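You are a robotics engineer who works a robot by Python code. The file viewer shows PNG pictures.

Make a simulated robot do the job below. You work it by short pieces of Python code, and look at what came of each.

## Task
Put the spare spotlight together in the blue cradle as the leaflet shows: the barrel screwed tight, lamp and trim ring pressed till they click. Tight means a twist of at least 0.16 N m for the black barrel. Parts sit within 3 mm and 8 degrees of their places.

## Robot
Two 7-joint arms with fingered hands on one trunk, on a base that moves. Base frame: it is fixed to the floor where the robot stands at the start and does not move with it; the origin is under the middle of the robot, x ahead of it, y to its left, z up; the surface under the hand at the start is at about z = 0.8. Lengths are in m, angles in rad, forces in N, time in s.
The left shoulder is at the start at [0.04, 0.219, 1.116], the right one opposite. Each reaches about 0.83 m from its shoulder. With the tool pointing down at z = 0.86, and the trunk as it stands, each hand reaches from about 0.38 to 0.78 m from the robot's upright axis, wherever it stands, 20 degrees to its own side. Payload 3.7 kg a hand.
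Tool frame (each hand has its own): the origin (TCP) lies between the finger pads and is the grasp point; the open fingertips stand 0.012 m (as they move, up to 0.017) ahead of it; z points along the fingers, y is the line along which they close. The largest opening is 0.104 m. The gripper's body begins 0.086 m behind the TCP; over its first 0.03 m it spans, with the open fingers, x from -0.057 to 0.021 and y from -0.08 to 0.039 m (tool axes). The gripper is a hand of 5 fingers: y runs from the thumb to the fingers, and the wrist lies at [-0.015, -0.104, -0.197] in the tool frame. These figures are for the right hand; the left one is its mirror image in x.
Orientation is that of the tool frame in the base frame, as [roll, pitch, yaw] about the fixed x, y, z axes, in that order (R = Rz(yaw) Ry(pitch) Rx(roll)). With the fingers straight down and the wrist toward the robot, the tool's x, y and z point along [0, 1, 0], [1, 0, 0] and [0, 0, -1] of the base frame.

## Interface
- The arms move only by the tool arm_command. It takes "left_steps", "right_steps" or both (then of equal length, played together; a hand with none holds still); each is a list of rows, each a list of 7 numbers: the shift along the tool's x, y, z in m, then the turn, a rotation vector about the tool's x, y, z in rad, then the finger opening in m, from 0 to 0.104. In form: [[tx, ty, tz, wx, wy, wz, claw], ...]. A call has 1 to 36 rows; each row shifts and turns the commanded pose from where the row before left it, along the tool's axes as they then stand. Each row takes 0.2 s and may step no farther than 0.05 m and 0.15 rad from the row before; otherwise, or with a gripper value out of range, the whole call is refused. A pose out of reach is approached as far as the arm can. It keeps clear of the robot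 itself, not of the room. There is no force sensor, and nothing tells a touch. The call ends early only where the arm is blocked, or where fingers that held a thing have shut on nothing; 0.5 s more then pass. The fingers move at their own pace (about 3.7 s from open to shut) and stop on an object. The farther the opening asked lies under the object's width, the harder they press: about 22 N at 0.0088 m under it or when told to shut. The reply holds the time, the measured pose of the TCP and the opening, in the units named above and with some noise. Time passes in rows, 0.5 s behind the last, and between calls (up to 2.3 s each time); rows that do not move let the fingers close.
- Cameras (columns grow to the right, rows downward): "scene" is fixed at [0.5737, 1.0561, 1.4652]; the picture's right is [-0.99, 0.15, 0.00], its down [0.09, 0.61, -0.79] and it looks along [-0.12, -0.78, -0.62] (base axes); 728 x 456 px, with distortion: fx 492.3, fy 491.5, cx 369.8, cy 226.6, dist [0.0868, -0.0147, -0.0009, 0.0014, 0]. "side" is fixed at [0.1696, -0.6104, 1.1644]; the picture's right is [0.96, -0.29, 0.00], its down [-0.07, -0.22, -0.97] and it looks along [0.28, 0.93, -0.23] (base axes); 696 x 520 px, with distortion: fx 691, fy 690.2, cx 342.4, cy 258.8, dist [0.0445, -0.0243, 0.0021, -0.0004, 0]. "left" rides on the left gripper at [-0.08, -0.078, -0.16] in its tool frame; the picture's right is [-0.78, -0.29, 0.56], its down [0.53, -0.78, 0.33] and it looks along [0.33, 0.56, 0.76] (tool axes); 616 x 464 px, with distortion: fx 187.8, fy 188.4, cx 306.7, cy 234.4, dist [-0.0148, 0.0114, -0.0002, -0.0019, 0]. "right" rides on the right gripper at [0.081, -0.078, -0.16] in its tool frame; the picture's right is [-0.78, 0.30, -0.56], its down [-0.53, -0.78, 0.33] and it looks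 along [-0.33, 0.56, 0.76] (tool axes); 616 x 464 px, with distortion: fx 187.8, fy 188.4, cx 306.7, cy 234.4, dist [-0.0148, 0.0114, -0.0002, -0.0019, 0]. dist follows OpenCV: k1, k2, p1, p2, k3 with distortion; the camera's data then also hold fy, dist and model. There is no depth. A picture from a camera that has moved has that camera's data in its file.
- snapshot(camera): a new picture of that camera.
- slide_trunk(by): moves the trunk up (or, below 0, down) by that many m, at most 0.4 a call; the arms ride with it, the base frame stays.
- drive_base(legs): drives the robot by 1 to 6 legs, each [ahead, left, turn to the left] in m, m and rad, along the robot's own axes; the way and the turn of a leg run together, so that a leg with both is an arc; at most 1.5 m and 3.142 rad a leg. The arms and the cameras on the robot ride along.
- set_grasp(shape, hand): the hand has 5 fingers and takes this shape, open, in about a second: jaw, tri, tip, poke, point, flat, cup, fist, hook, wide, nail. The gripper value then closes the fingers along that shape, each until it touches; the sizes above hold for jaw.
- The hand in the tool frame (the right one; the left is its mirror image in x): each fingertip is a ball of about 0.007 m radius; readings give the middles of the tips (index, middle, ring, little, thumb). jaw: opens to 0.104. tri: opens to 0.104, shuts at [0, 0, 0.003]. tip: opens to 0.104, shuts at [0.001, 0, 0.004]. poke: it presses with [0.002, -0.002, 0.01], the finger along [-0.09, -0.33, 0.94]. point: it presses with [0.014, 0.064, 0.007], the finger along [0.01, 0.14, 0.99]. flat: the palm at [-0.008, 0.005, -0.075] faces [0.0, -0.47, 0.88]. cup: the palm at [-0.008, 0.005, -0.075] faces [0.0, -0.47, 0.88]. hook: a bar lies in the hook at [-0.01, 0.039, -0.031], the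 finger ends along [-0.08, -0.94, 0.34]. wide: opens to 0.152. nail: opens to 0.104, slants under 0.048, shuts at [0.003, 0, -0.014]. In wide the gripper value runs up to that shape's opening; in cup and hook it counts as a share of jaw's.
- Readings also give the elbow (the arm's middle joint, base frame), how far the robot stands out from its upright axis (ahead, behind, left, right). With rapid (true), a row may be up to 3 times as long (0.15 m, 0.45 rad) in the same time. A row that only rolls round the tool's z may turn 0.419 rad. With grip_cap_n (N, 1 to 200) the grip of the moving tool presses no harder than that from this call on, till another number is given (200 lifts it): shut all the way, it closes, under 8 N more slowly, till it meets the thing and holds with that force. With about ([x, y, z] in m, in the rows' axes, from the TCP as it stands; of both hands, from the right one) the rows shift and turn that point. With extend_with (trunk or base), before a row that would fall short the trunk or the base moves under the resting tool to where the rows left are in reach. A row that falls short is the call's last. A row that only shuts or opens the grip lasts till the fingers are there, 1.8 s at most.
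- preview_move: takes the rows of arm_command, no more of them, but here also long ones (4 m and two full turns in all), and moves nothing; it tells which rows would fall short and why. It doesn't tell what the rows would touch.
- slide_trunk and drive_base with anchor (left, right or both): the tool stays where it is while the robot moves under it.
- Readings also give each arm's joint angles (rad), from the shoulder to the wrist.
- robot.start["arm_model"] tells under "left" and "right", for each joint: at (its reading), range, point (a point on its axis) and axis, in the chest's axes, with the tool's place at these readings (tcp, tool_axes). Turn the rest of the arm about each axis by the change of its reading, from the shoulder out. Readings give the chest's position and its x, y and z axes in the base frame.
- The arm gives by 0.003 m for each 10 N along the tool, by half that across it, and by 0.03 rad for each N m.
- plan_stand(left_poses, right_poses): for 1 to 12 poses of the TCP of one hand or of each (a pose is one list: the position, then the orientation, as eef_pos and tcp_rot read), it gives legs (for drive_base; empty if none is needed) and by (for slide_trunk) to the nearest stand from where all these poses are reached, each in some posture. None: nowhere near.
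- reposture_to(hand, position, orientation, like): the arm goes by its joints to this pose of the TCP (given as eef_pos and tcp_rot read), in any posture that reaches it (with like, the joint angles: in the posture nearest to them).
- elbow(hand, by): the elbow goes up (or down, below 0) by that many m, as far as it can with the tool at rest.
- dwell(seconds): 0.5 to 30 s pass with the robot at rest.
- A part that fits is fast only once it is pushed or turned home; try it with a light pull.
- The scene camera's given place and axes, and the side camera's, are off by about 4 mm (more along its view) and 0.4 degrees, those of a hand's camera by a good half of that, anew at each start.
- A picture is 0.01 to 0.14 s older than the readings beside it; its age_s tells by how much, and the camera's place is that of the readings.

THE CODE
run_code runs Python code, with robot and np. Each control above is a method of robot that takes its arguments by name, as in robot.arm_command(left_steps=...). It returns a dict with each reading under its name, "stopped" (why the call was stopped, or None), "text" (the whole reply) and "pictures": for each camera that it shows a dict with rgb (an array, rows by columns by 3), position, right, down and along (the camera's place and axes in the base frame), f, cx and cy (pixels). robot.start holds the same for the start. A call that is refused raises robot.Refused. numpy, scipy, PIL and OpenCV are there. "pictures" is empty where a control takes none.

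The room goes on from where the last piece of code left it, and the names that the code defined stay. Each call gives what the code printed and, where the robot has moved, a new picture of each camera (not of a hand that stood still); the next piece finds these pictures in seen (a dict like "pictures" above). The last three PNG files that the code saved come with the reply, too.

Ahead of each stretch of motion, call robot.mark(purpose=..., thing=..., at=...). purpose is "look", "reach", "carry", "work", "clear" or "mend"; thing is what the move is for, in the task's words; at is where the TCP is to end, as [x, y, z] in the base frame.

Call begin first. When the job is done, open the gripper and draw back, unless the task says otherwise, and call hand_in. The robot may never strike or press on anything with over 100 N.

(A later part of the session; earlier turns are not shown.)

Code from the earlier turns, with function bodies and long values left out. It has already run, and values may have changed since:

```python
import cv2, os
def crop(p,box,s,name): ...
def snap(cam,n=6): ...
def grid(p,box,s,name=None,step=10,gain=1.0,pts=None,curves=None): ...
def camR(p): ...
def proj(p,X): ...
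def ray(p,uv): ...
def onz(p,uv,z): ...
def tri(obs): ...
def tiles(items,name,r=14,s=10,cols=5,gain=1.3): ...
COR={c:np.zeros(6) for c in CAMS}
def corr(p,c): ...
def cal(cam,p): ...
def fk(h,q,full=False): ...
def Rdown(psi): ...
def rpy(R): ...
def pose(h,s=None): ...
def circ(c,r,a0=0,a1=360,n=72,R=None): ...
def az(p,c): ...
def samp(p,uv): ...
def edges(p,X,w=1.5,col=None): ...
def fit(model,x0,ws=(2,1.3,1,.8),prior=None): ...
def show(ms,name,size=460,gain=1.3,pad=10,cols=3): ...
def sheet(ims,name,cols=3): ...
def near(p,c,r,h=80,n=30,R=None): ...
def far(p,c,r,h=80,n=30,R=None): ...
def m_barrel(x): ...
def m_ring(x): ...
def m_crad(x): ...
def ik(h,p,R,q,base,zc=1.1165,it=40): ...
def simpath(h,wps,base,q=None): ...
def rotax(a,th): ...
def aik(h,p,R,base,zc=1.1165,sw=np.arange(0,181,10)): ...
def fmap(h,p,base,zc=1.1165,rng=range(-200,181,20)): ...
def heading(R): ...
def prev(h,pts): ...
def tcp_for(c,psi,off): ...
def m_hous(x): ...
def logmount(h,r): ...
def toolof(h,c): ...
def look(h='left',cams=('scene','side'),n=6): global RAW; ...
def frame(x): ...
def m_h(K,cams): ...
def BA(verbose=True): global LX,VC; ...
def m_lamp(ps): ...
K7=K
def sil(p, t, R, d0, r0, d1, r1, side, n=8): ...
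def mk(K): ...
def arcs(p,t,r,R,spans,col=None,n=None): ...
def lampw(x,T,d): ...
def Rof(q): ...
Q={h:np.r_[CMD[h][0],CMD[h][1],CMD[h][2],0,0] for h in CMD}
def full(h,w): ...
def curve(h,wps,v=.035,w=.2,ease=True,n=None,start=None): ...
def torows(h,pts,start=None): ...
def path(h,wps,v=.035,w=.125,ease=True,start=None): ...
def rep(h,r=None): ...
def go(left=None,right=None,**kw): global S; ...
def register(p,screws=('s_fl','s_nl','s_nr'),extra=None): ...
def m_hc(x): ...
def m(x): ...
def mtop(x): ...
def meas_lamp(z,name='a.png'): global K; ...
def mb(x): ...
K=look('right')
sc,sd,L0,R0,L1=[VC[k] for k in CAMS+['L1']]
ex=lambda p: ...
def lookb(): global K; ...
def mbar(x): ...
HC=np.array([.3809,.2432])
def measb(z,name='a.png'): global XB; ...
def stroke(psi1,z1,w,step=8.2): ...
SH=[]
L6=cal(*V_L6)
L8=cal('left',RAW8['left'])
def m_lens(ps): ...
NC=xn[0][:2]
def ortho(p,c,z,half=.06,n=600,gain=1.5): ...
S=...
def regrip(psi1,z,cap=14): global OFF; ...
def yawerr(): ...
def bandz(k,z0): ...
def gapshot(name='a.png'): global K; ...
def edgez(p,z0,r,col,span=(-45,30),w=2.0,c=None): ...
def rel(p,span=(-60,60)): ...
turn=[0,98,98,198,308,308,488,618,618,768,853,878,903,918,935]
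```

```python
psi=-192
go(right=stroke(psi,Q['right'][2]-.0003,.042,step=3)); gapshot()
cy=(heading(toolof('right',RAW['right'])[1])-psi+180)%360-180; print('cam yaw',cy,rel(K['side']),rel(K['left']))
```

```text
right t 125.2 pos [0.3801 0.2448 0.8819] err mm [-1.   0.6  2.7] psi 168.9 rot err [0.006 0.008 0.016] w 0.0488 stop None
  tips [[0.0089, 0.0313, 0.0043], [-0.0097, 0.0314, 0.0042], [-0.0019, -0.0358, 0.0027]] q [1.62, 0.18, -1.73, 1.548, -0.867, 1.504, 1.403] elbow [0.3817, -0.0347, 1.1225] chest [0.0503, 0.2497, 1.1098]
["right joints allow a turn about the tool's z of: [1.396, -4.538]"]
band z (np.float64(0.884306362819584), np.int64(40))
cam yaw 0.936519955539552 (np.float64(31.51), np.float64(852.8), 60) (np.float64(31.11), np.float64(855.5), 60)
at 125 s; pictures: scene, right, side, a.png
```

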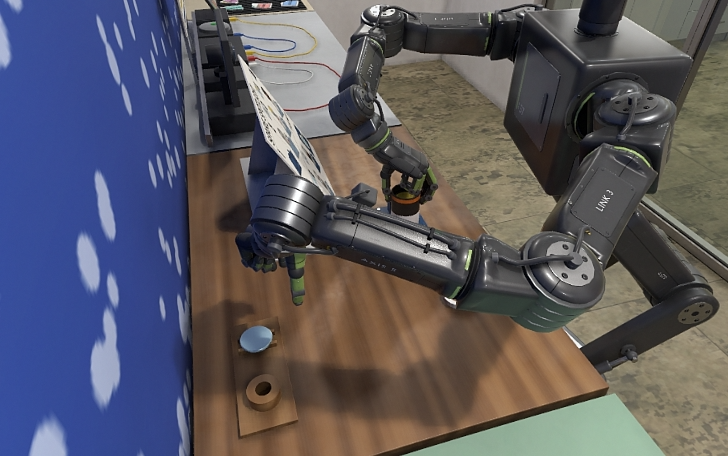

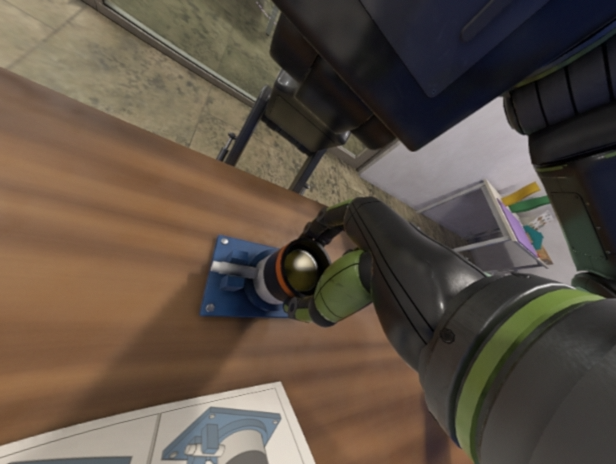

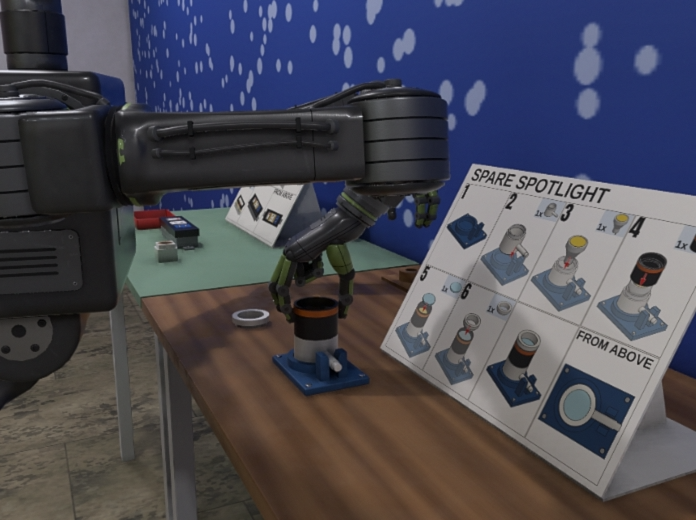

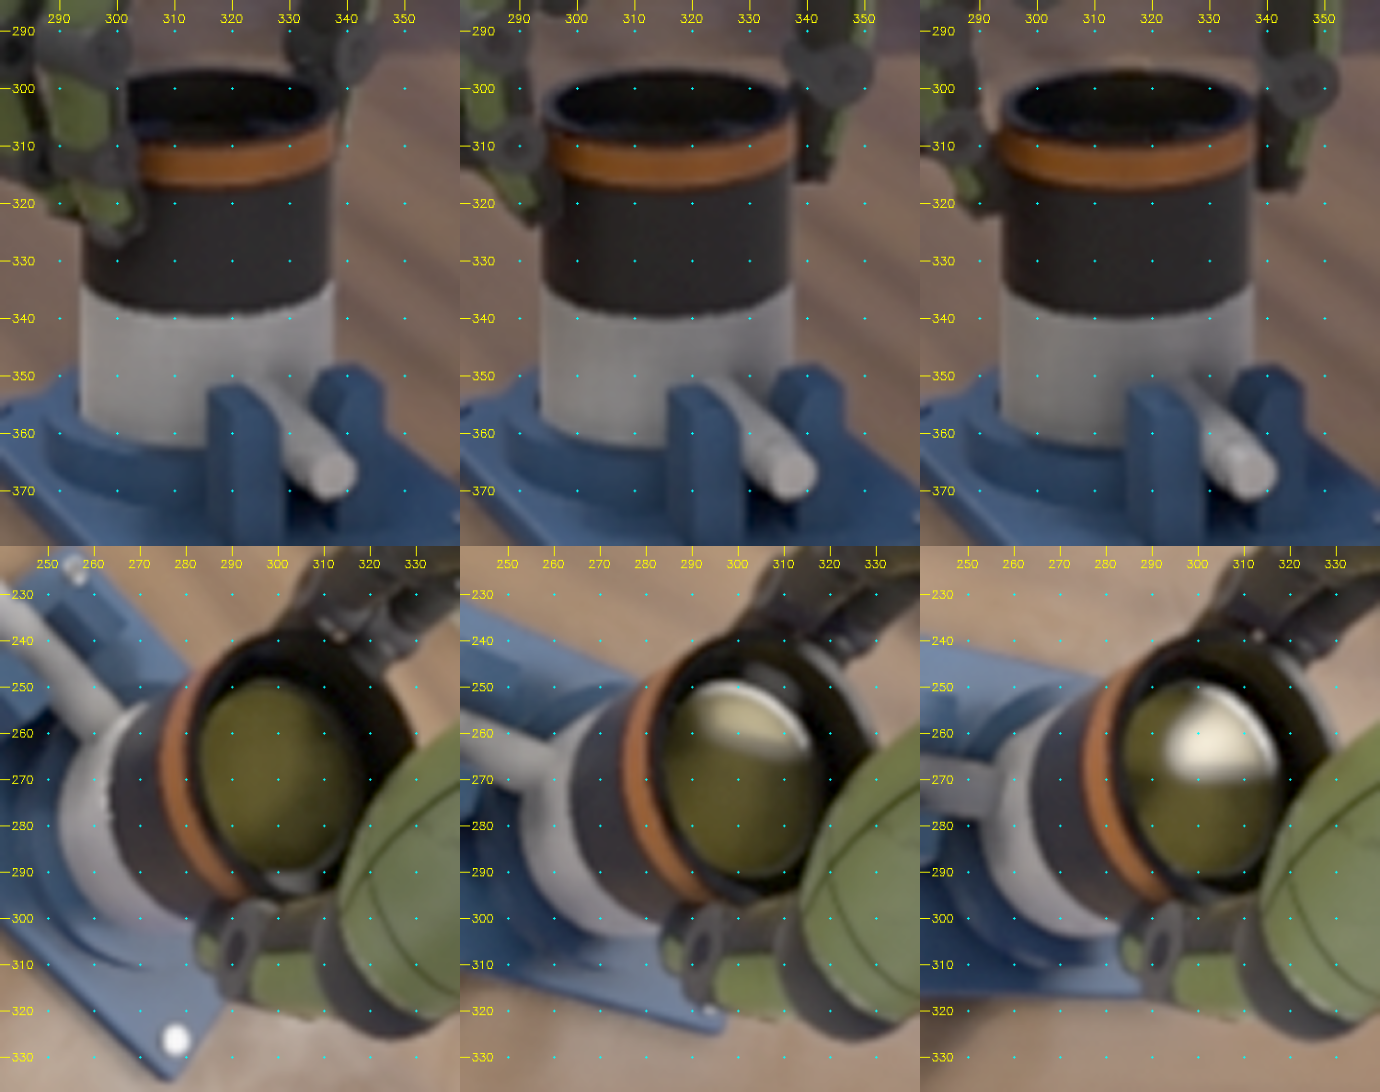

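```python
psis=[58,-40,-40,-140,-250,60,-120,-250,60,-90,-175,-200,-225,-240,-257,-40,-90,-125,-155,-180,-192]; print(len(SH),len(psis))
def line(a,b,s0,s1,n=30): return a+(b-a)*np.linspace(s0,s1,n)[:,None]
for i in(3,10,11,12,17,18,19,20):
    p=SH[i]['right']
    def m(x):
        q=corr(p,x); o=[(q,circ(LX[k]+[0,0,.0003],.0039,n=24),(-1,0,.4)) for k in('s_fr',)+(('s_nr',) if psis[i]<-165 else ('s_fl',))]
        return o+[(q,line(LX['bl'],LX['br'],.03,.45)),(q,line(LX['bl'],LX['tl'],.03,.25)),(q,line(LX['tabnr'],LX['tabnl'],.05,.5))]
    x=fit(m,np.zeros(6),prior=[.002]*3+[.004]*3,ws=(4,3,2,1.5)); print(i,psis[i],'lag by picture %.4f'%np.radians((heading(toolof('right',corr(p,x[0]))[1])-psis[i]+180)%360-180),x[1:])
```

```text
21 21
3 -140 lag by picture -0.0006 (0.098, 143)
10 -175 lag by picture 0.0015 (0.101, 131)
11 -200 lag by picture -0.0010 (0.1, 127)
12 -225 lag by picture 0.0055 (0.096, 116)
17 -125 lag by picture 0.0018 (0.106, 143)
18 -155 lag by picture 0.0053 (0.104, 136)
19 -180 lag by picture 0.0059 (0.099, 130)
20 -192 lag by picture 0.0119 (0.101, 131)
at 125 s; pictures: none, as the robot has not moved
```

```python
psi=-198.5
go(right=stroke(psi,Q['right'][2],.042,step=2.2)); gapshot(); psis.append(psi); i=len(SH)-1; p=SH[i]['right']
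x=fit(m,np.zeros(6),prior=[.002]*3+[.004]*3,ws=(4,3,2,1.5)); print('lag by picture %.4f'%np.radians((heading(toolof('right',corr(p,x[0]))[1])-psis[i]+180)%360-180),rel(K['side']))
rep('left')
```

```text
right t 126.1 pos [0.3797 0.2438 0.8801] err mm [-1.4 -0.5  0.9] psi 162.9 rot err [0.008 0.005 0.024] w 0.0479 stop None
  tips [[0.0093, 0.0295, 0.0044], [-0.0087, 0.0309, 0.0039], [-0.005, -0.0344, 0.0028]] q [1.62, 0.218, -1.731, 1.581, -0.864, 1.442, 1.482] elbow [0.3791, -0.0474, 1.1216] chest [0.0504, 0.2496, 1.1098]
["right joints allow a turn about the tool's z of: [1.571, -4.712]"]
band z (np.float64(0.8841053776577892), np.int64(40))
lag by picture 0.0227 (np.float64(31.51), np.float64(853.0), 60)
left t 126.1 pos [0.6202 0.5208 0.9499] err mm [ 0.2  0.8 -0.1] psi -70.0 rot err [-0.     0.003 -0.   ] w 0.066 stop None
  tips [[-0.0096, 0.0404, 0.0047], [0.008, 0.0401, 0.0039], [-0.0008, -0.0413, 0.0022]] q [1.319, 0.93, -1.002, 1.251, 1.801, -1.45, -0.864] elbow [0.3215, 0.691, 1.0704] chest [0.0504, 0.2496, 1.1098]
at 126 s; pictures: scene, right, side, a.png
```

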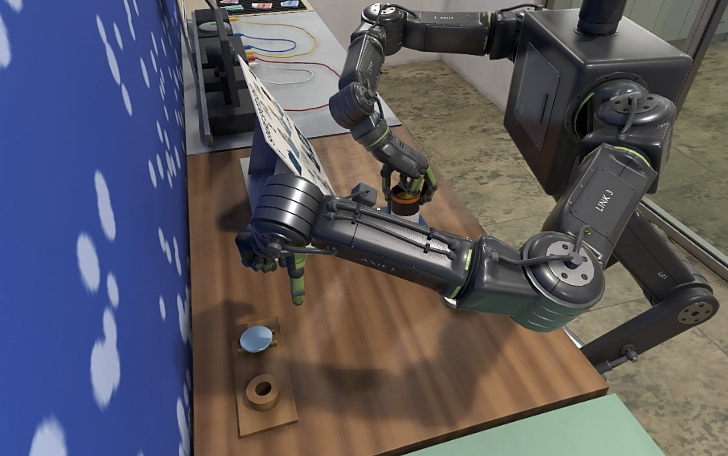

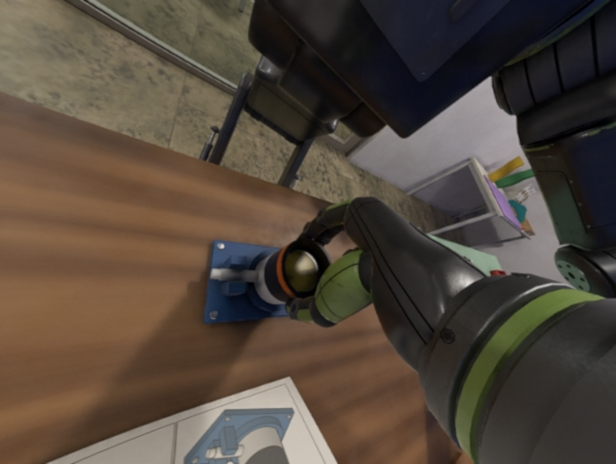

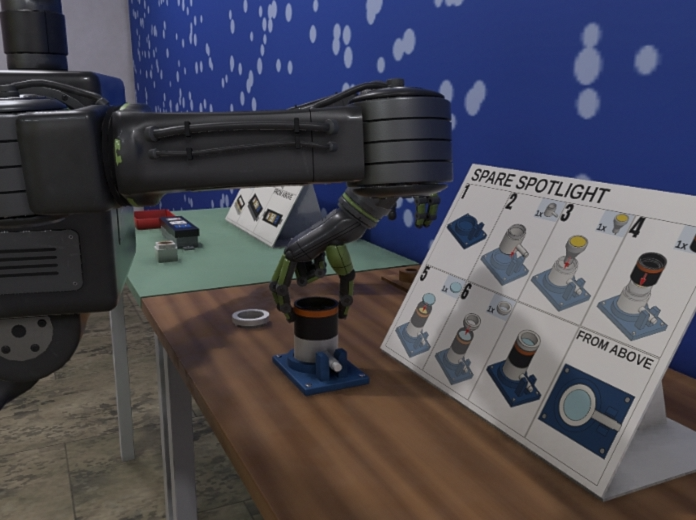

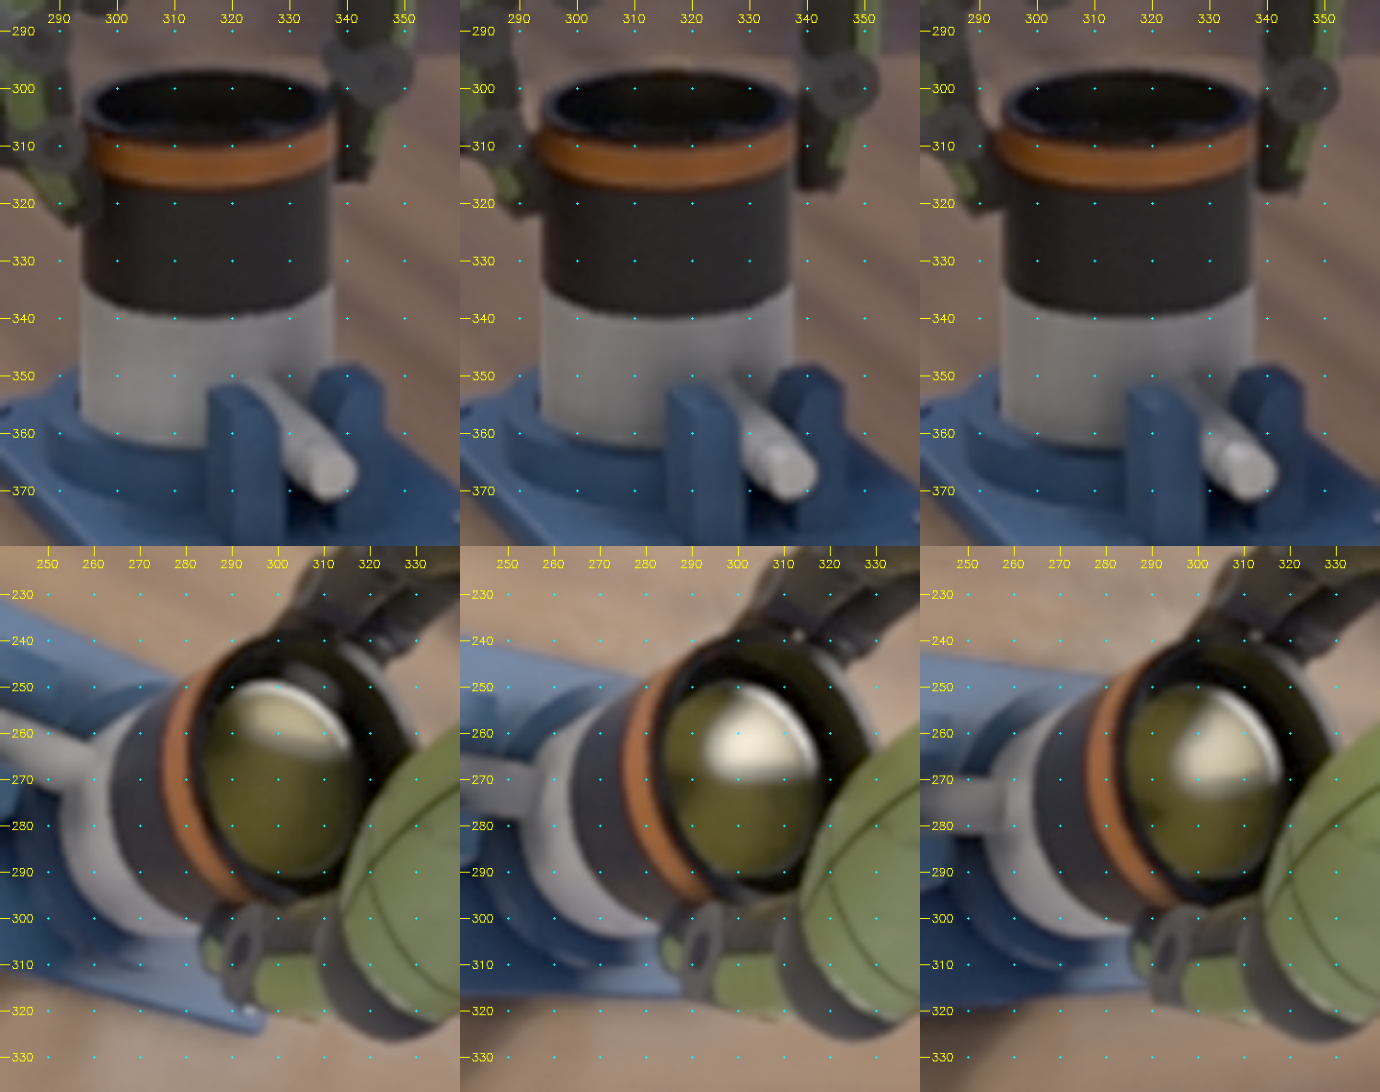

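```python
robot.mark(purpose='clear',thing='black barrel',at=[.43,.04,.94])
q=Q['right'].copy(); q[4]=.076
p1=path('right',[[q[0],q[1]-.002,.925,-201,.076],[.40,.17,.95,-218,.076],[.43,.04,.94,-243,.076]],start=q)
go(right=np.vstack([[q],p1]))
robot.mark(purpose='reach',thing='lens',at=[.683,.514,.826])
pl=path('left',[[.675,.515,.89,-70,.066],[*NC,.846,-70,.064]],v=.025)
r=robot.preview_move(left_steps=torows('left',np.vstack([pl,[[*NC,.822,-70,.064,0,0]]]))); print(r['text'])
if r['text'].startswith('every'): go(left=pl)
```

```text
right t 129.9 pos [0.4296 0.0395 0.9405] err mm [-0.4 -0.5  0.5] psi 117.4 rot err [0.001 0.001 0.007] w 0.0756 stop None
  tips [[0.0081, 0.0449, 0.0042], [-0.0088, 0.0463, 0.0035], [-0.0009, -0.0457, 0.0033]] q [1.782, 0.915, -1.759, 1.742, -0.812, 1.381, 1.751] elbow [0.2583, -0.2307, 1.1504] chest [0.0503, 0.2456, 1.1083]
["right joints allow a turn about the tool's z of: [1.047, -5.061]"]
every row is in reach
left fingertips at the last pose, as now bent (base frame): [[0.689, 0.474, 0.818], [0.705, 0.48, 0.818], [0.705, 0.53, 0.877], [0.715, 0.534, 0.884], [0.67, 0.553, 0.819]]
left t 131.7 pos [0.6836 0.5137 0.8472] err mm [ 0.  -0.7  1.2] psi -70.0 rot err [ 0.001  0.004 -0.   ] w 0.0648 stop None
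  tips [[-0.0087, 0.039, 0.0045], [0.0082, 0.0384, 0.004], [-0.0004, -0.04, 0.0026]] q [1.234, 0.668, -1.005, 0.77, 1.728, -1.351, -1.183] elbow [0.3664, 0.6234, 1.0383] chest [0.0511, 0.2472, 1.1161]
["left joints allow a turn about the tool's z of: [0.175, -3.142]"]
at 132 s; pictures: scene, right, left, side
```

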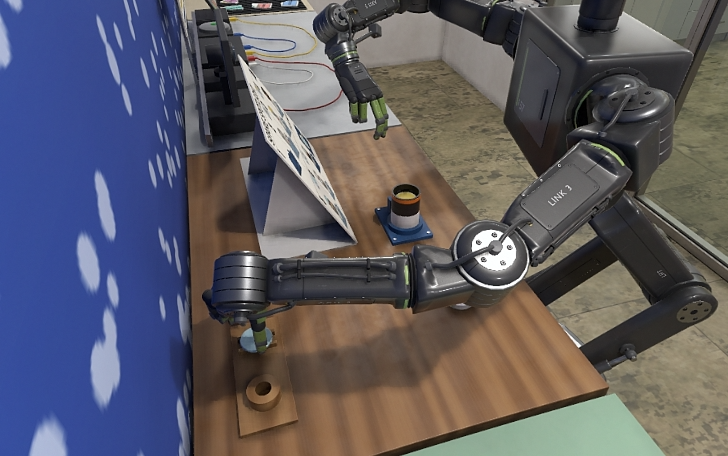

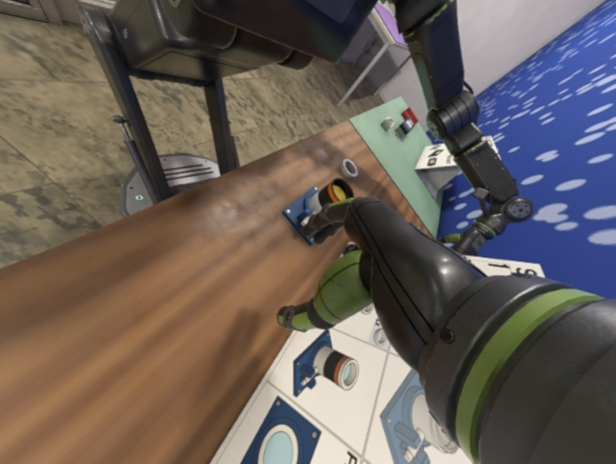

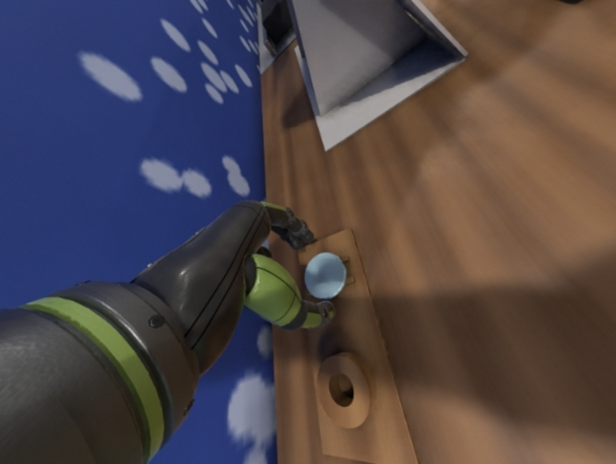

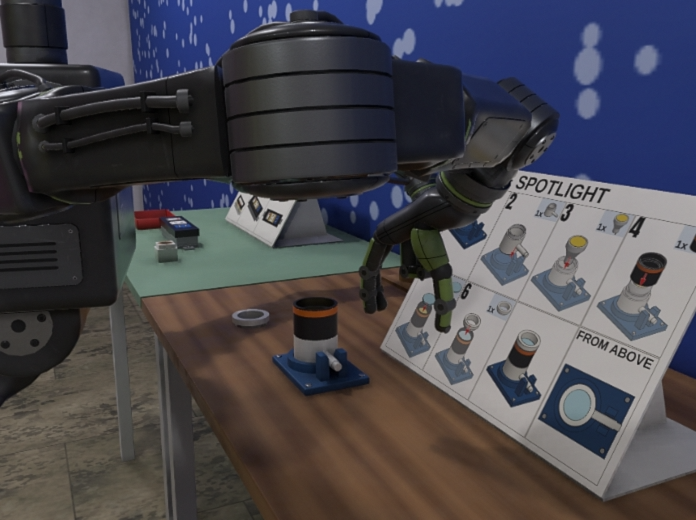

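```python
K=look(n=8,cams=('scene','side','right')); K20=K; RAW20=RAW; p=K['left']
x=fit(m_lens([p]),[*NC,.8235,.0253,.0035],prior=[1,1,1e-5,1,1]); T=toolof('left',RAW['left'])[0]; print(x,T,x[0][:2]-T[:2])
print(fit(m_lens([p]),[*NC,.8235,.0253,.0035],prior=[1,1,1,1e-6,1]))
d=x[0][:2]-T[:2]
def mtopb(x):
    c=x[:3]; o=[]
    for p in(K20['scene'],K20['side']):
        o+=arcs(p,c,x[3],None,[(100,260)],(1,1,1))+arcs(p,c-[0,0,x[4]],x[3]+.0008,None,[(-70,70)],(-1,0,.5))+arcs(p,c-[0,0,x[5]],x[3],None,[(-70,70)],(1,1,1))+[(p,sil(p,c,np.eye(3),.014,x[3],.04,x[3],s)) for s in(-1,1)]
    return o
xt=fit(mtopb,[*HC,.8945,.0288,.0105,.042]); print('barrel top',xt)
sheet(show(m_lens([p])(x[0]),None,pad=25)+show(mtopb(xt[0]),None),'a.png')
if np.linalg.norm(d)<.004:
    q=Q['left'].copy(); q[:2]+=d*.8+(Rdown(-70)@[0,.0008,0])[:2]; q[2]=.8263; q[4]=.060
    go(left=path('left',[q],v=.007))
    K=look(n=8); K21=K; P_,R_=pose('left'); tp=[P_+R_@S['left_fingertips'][i] for i in(0,1,4)]; print(toolof('left',RAW['left'])[0],tp)
    def ball(p,c,r=.007):
        d=c-p['position']; d/=np.linalg.norm(d); a=np.cross(d,[0,0,1]); a/=np.linalg.norm(a); return circ(c,r,n=20,R=np.c_[a,np.cross(d,a),d])
    show([(K[c],ball(K[c],t)) for c in('left','scene') for t in tp],'b.png',size=700,gain=1.6)
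```

```text
(array([0.6832, 0.5144, 0.8235, 0.0251, 0.0033]), 0.101, 45) [0.6846 0.5135 0.8459] [-0.0014  0.0009]
(array([0.6839, 0.5141, 0.8221, 0.0253, 0.0033]), 0.101, 45)
barrel top (array([0.3819, 0.2437, 0.8937, 0.0289, 0.0094, 0.0413]), 0.181, 136)
left t 132.9 pos [0.684  0.5136 0.8265] err mm [ 1.3 -0.8  0.2] psi -70.0 rot err [ 0.001  0.004 -0.   ] w 0.0605 stop None
  tips [[-0.0091, 0.0369, 0.0037], [0.0088, 0.0367, 0.0044], [-0.0001, -0.0369, 0.0036]] q [1.204, 0.653, -0.998, 0.742, 1.724, -1.328, -1.216] elbow [0.365, 0.6201, 1.031] chest [0.051, 0.2471, 1.1161]
["left joints allow a turn about the tool's z of: [0.175, -3.142]"]
[0.6838 0.5135 0.8264] [array([0.6881, 0.4758, 0.8227]), array([0.7048, 0.4821, 0.822 ]), array([0.6713, 0.5482, 0.823 ])]
at 133 s; pictures: scene, left, side, a.png, b.png
```

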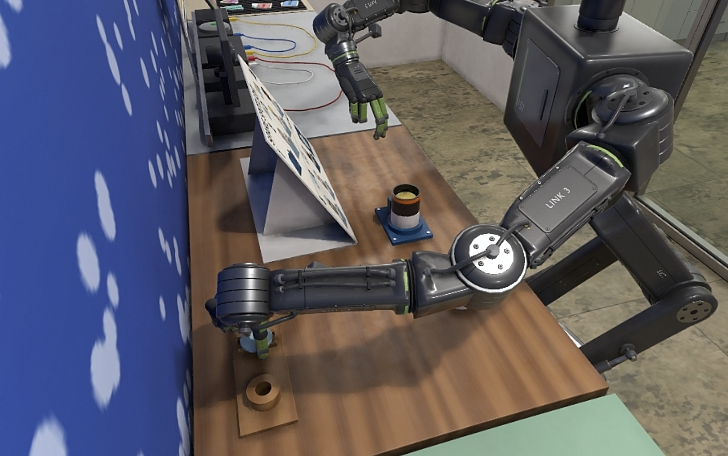

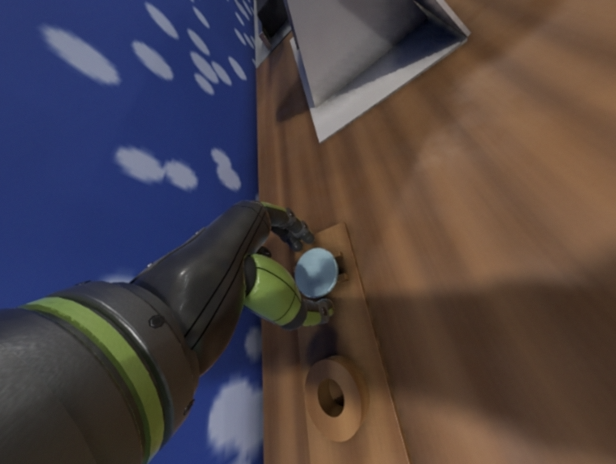

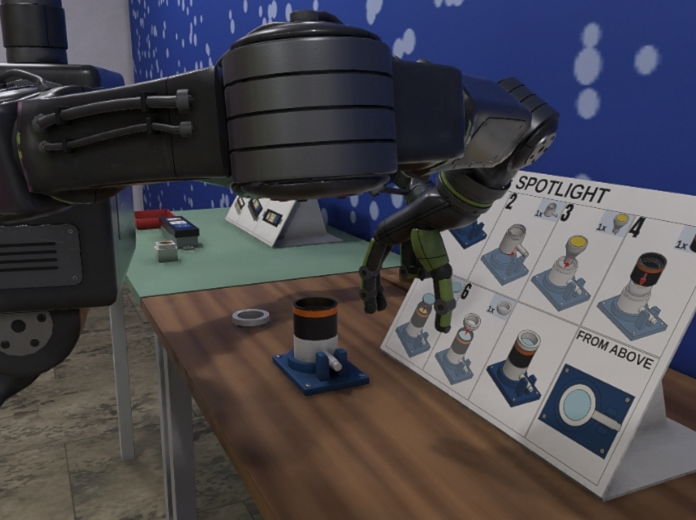

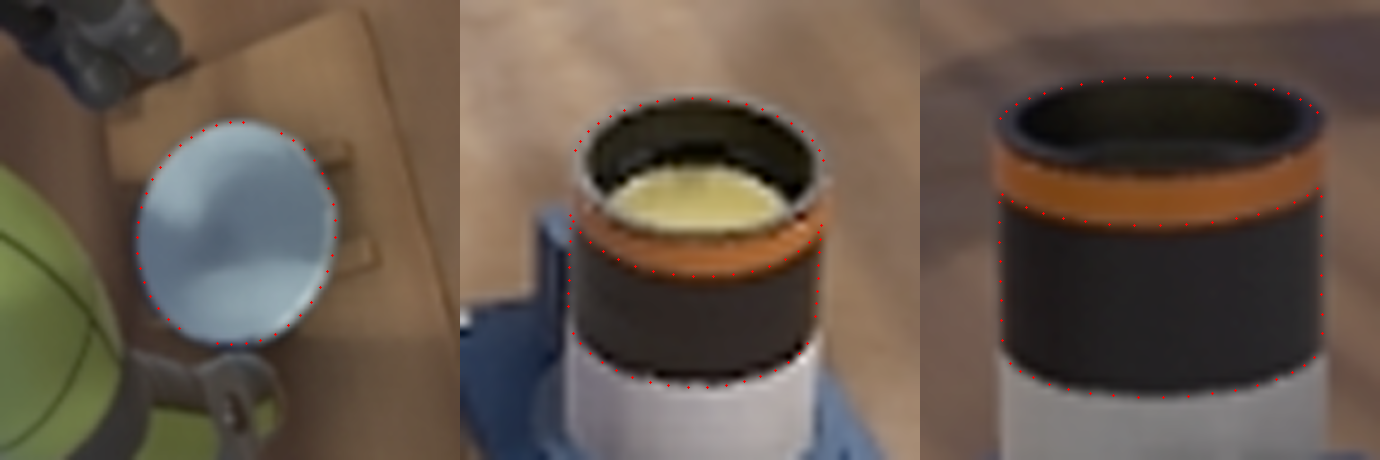

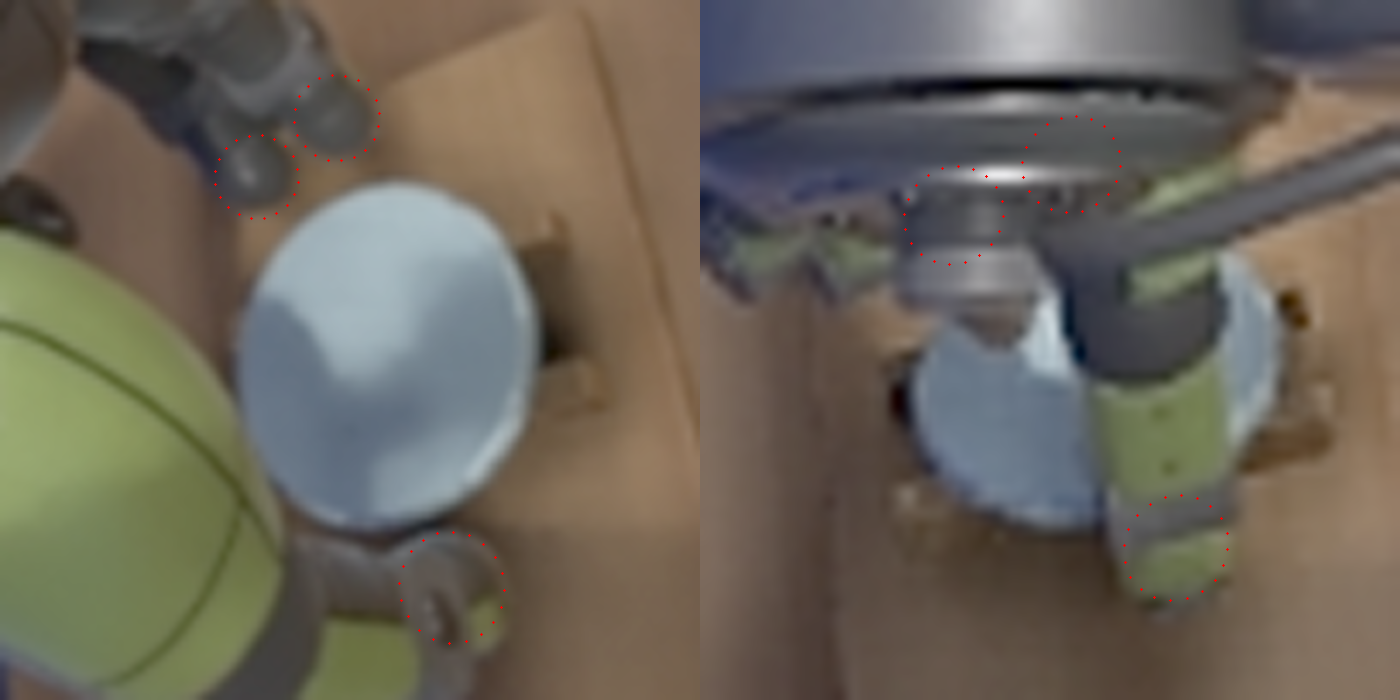

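```python
BT=xt[0][:3].copy()
q=Q['left'].copy(); q[4]=.034
go(left=np.array([q]),grip_cap_n=5)
K22=look(n=6)
if .039<S['left_gripper_width']<.050:
    robot.mark(purpose='carry',thing='lens',at=[.382,.244,.905])
    q[2]+=.03; go(left=path('left',[q],v=.008))
K=look(n=6); K23=K; RAW23=RAW
sheet([grid(k['left'],(275,220,360,330),5,gain=1.5) for k in(K21,K22,K23)],'a.png')
```

```text
left t 134.0 pos [0.6839 0.5135 0.8267] err mm [ 1.2 -0.9  0.4] psi -70.0 rot err [ 0.001  0.004 -0.   ] w 0.0452 stop None
  tips [[-0.009, 0.0297, 0.0044], [0.0091, 0.029, 0.0036], [0.0002, -0.0302, 0.0032]] q [1.204, 0.653, -0.998, 0.742, 1.724, -1.326, -1.216] elbow [0.365, 0.6201, 1.031] chest [0.0509, 0.2471, 1.1161]
["left joints allow a turn about the tool's z of: [0.175, -3.142]"]
left t 135.2 pos [0.6833 0.5136 0.8502] err mm [ 0.6 -0.8 -6.1] psi -70.0 rot err [ 0.002  0.002 -0.   ] w 0.0322 stop stopped in row 5 (left hand): the held thing left the tool; the commanded pose is now the measured one
  tips [[-0.0085, 0.0231, 0.0037], [0.0094, 0.0234, 0.0035], [-0.0003, -0.0214, 0.0034]] q [1.248, 0.679, -1.037, 0.782, 1.752, -1.342, -1.176] elbow [0.3667, 0.6298, 1.0431] chest [0.0509, 0.2471, 1.1161]
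["left joints allow a turn about the tool's z of: [0.175, -3.142]", 'stopped in row 5 (left hand): the held thing left the tool; the commanded pose is now the measured one']
at 135 s; pictures: scene, left, side, a.png
```

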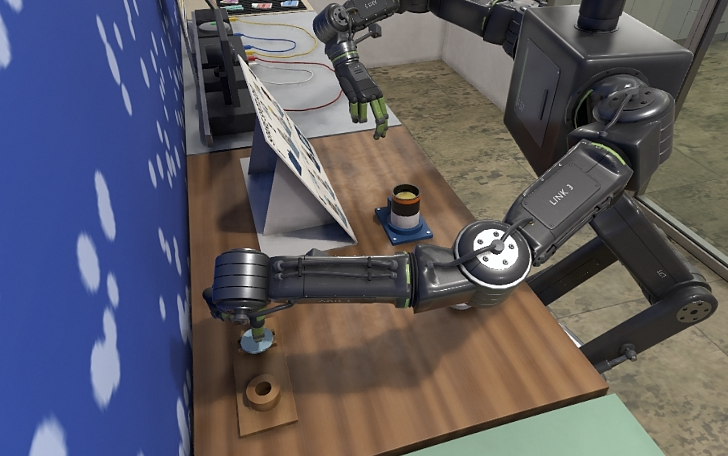

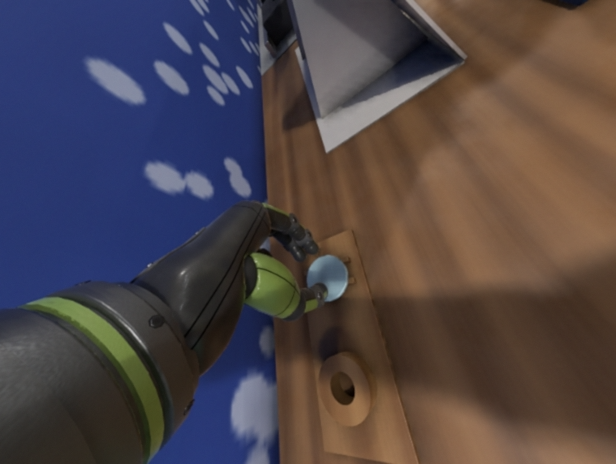

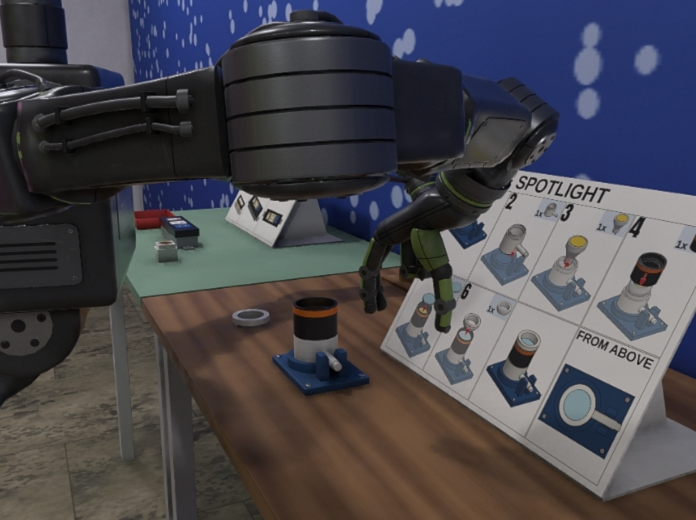

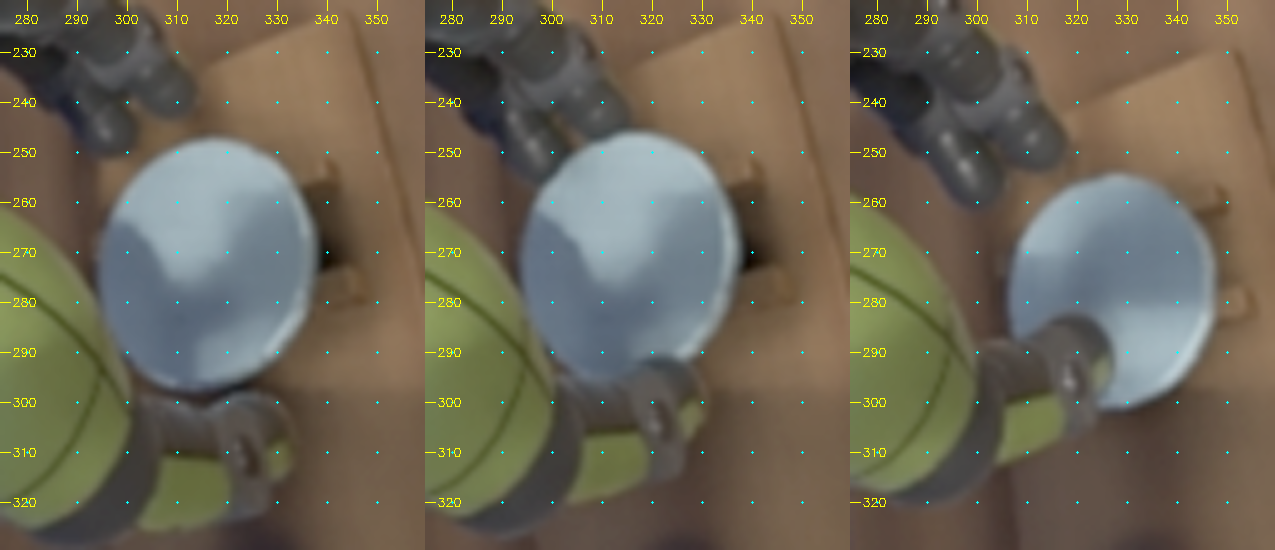

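```python
def intool(k,model,x0,prior):
    p=k['left']; x=fit(model([p]),x0,prior=prior)[0]; P_,R_=toolof('left',corr(p,-COR['left'])); return x,R_.T@(x[:3]-P_),R_.T@(p['position']-P_)
for nm,k in(('open',K21),('shut',K22),('after',K23)):
    for z in(.8235,.8215,.8195):
        x,t,c=intool(k,m_lens,[NC[0]+(.8235-z)*.65,NC[1]+(.002 if nm=='after' else 0)-(.8235-z)*.3,z,.0253,.0033],[1,1,1e-6,1,1]); print(nm,x,'tool',t)
for z in(.866,.8675,.869):
    x,t,c=intool(K7,m_lamp,[.6705-(z-.8675)*.5,.6135-(z-.8675)*.1,z,.02],[1,1,1e-6,1]); print('lamp',x,t)
Lw=SH[-1]['left']
for ps in([sc,R0,L1],[sc,L1,K21['left'],K20['left'],L6,L8]): print(fit(m_lens(ps),[*NC,.823,.0252,.0033],prior=[1,1,1,1,.0001]))
ims=[cv2.resize(grid(SH[3]['right'],(0,345,110,455),6,step=0),(660,660)),cv2.resize(grid(SH[4]['right'],(360,354,470,464),6,step=0),(660,660))]
sheet(ims,'a.png')
```

```text
open [0.6822 0.5145 0.8235 0.025  0.0029] tool [-0.0012 -0.0015  0.0029]
open [0.6834 0.514  0.8215 0.0253 0.0029] tool [-0.0002 -0.0005  0.0049]
open [0.6846 0.5134 0.8195 0.0256 0.0029] tool [0.0007 0.0004 0.0069]
shut [0.6828 0.5132 0.8235 0.0253 0.0024] tool [-0.001  -0.      0.0031]
shut [0.684  0.5126 0.8215 0.0256 0.0024] tool [0.     0.0009 0.0051]
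shut [0.6853 0.5121 0.8195 0.0259 0.0026] tool [0.001  0.0018 0.0071]
after [0.6824 0.5156 0.8235 0.0252 0.0032] tool [-0.0003 -0.0032  0.027 ]
after [0.6835 0.5152 0.8215 0.0255 0.0033] tool [ 0.0005 -0.0024  0.029 ]
after [0.6845 0.5148 0.8195 0.0258 0.0032] tool [ 0.0014 -0.0017  0.031 ]
lamp [0.6732 0.6109 0.866  0.0198] [ 0.0002  0.0019 -0.001 ]
lamp [0.6722 0.6107 0.8675 0.0196] [-0.0006  0.0011 -0.0025]
lamp [0.6712 0.6105 0.869  0.0194] [-0.0013  0.0004 -0.004 ]
(array([0.6829, 0.5142, 0.8237, 0.0248, 0.0033]), 0.195, 125)
(array([0.683 , 0.5146, 0.8239, 0.025 , 0.0033]), 0.211, 243)
at 135 s; pictures: a.png
```

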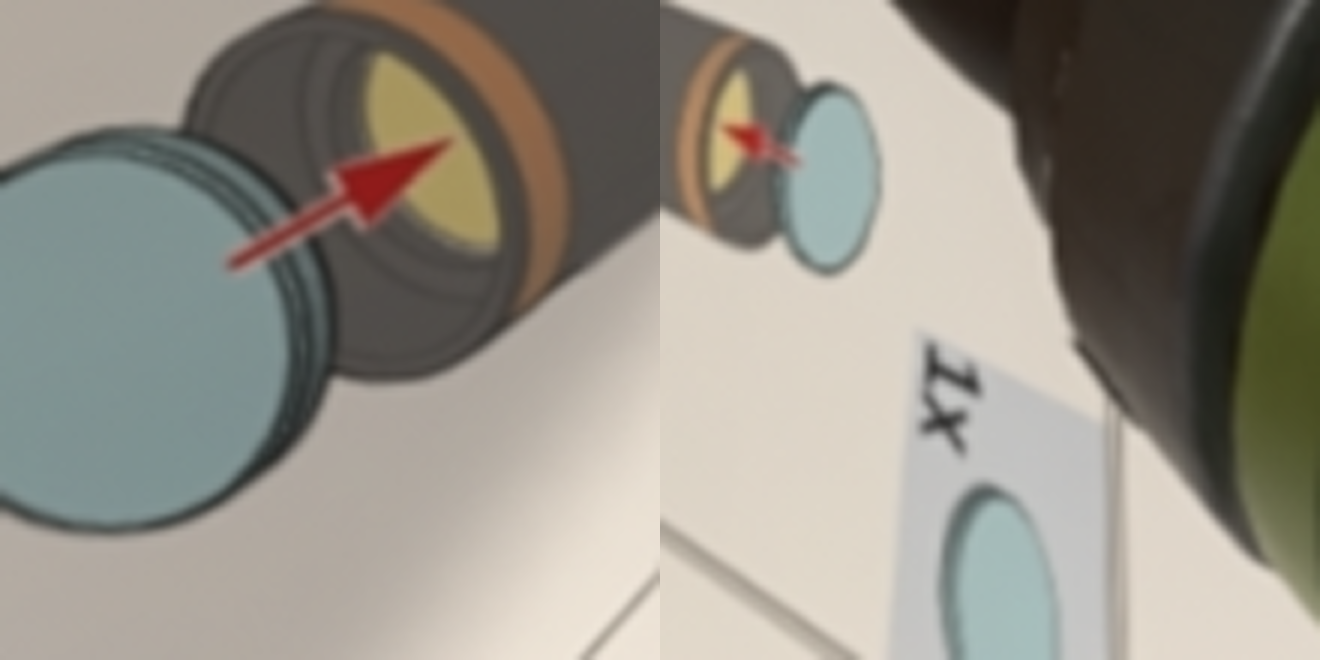

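```python
Q['left'][:3]=[.6833,.5136,.8502]
robot.mark(purpose='mend',thing='lens',at=[.683,.516,.8235])
tx,ty=.6826,.5158
o=np.array([[tx,ty,.846,-70,.060,0,0],[tx,ty,.842,-70,.060,0,0],[tx,ty,.839,-70,.060,0,0],[tx,ty,.837,-70,.060,0,0],[tx,ty,.835,-70,.060,0,0],[tx,ty,.831,-70,.060,0,0],[tx,ty,.826,-70,.060,0,0],[tx,ty,.8232,-70,.060,0,0]])
go(left=o)
K=look(n=6); K24=K; print(toolof('left',RAW['left'])[0]); print(intool(K,m_lens,[.683,.5155,.8228,.0253,.0033],[1,1,1e-6,1,1])[:2])
```

```text
left t 137.3 pos [0.6825 0.5148 0.8235] err mm [-0.1 -1.   0.3] psi -70.0 rot err [ 0.001  0.004 -0.   ] w 0.0589 stop None
  tips [[-0.0082, 0.037, 0.0036], [0.0094, 0.0383, 0.0033], [0.0004, -0.0378, 0.0029]] q [1.206, 0.66, -1.026, 0.738, 1.749, -1.314, -1.227] elbow [0.3669, 0.6252, 1.0324] chest [0.051, 0.2472, 1.1161]
["left joints allow a turn about the tool's z of: [0.175, -3.142]"]
[0.6826 0.5165 0.8235]
(array([0.682 , 0.517 , 0.8228, 0.0252, 0.0039]), array([-0.0004, -0.0006,  0.0008]))
at 137 s; pictures: scene, left, side
```

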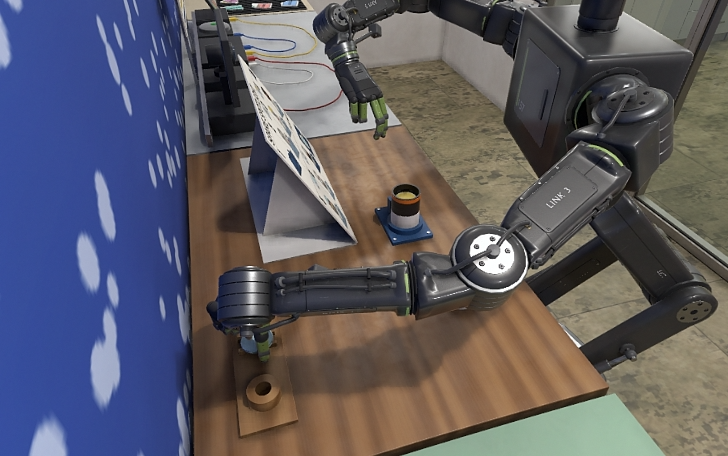

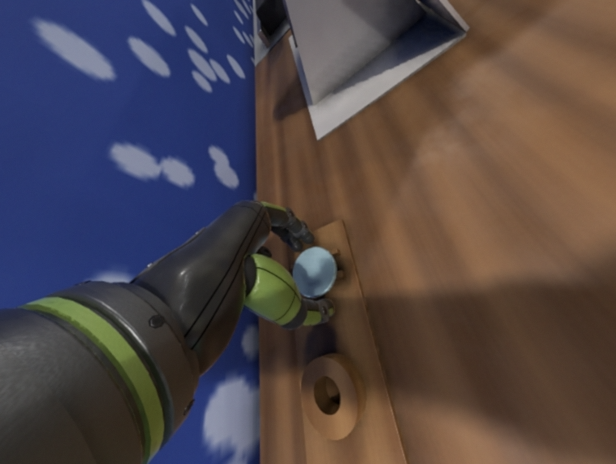

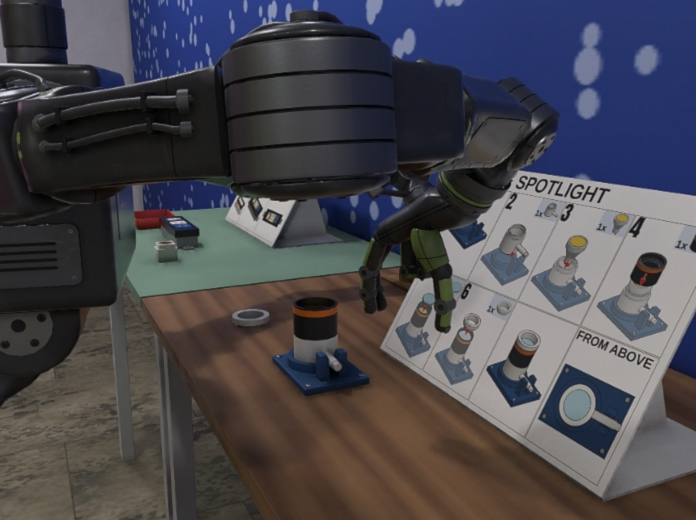

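```python
q=Q['left'].copy(); q[4]=.038
go(left=np.array([q]),grip_cap_n=6)
K25=look(n=6)
if .043<S['left_gripper_width']<.050:
    q[2]+=.008; go(left=path('left',[q],v=.003))
K=look(n=6); K26=K; RAW26=RAW
sheet([grid(k['left'],(275,220,360,330),5,gain=1.5) for k in(K24,K25,K26)],'a.png')
```

```text
left t 138.6 pos [0.6825 0.5146 0.8237] err mm [-0.1 -1.2  0.5] psi -70.0 rot err [ 0.001  0.004 -0.   ] w 0.0441 stop None
  tips [[-0.0093, 0.0303, 0.004], [0.0092, 0.029, 0.0043], [0.0006, -0.0312, 0.003]] q [1.206, 0.66, -1.026, 0.74, 1.749, -1.314, -1.227] elbow [0.3669, 0.6252, 1.0324] chest [0.0509, 0.2472, 1.1161]
["left joints allow a turn about the tool's z of: [0.175, -3.142]"]
left t 140.0 pos [0.6825 0.5162 0.8314] err mm [-0.1  0.4  0.2] psi -70.0 rot err [ 0.001  0.004 -0.   ] w 0.0443 stop None
  tips [[-0.0085, 0.0294, 0.0039], [0.0092, 0.029, 0.0043], [0.0006, -0.0312, 0.003]] q [1.213, 0.668, -1.023, 0.759, 1.747, -1.323, -1.21] elbow [0.3659, 0.6266, 1.0356] chest [0.051, 0.2472, 1.1161]
["left joints allow a turn about the tool's z of: [0.175, -3.142]"]
at 140 s; pictures: scene, left, side, a.png
```

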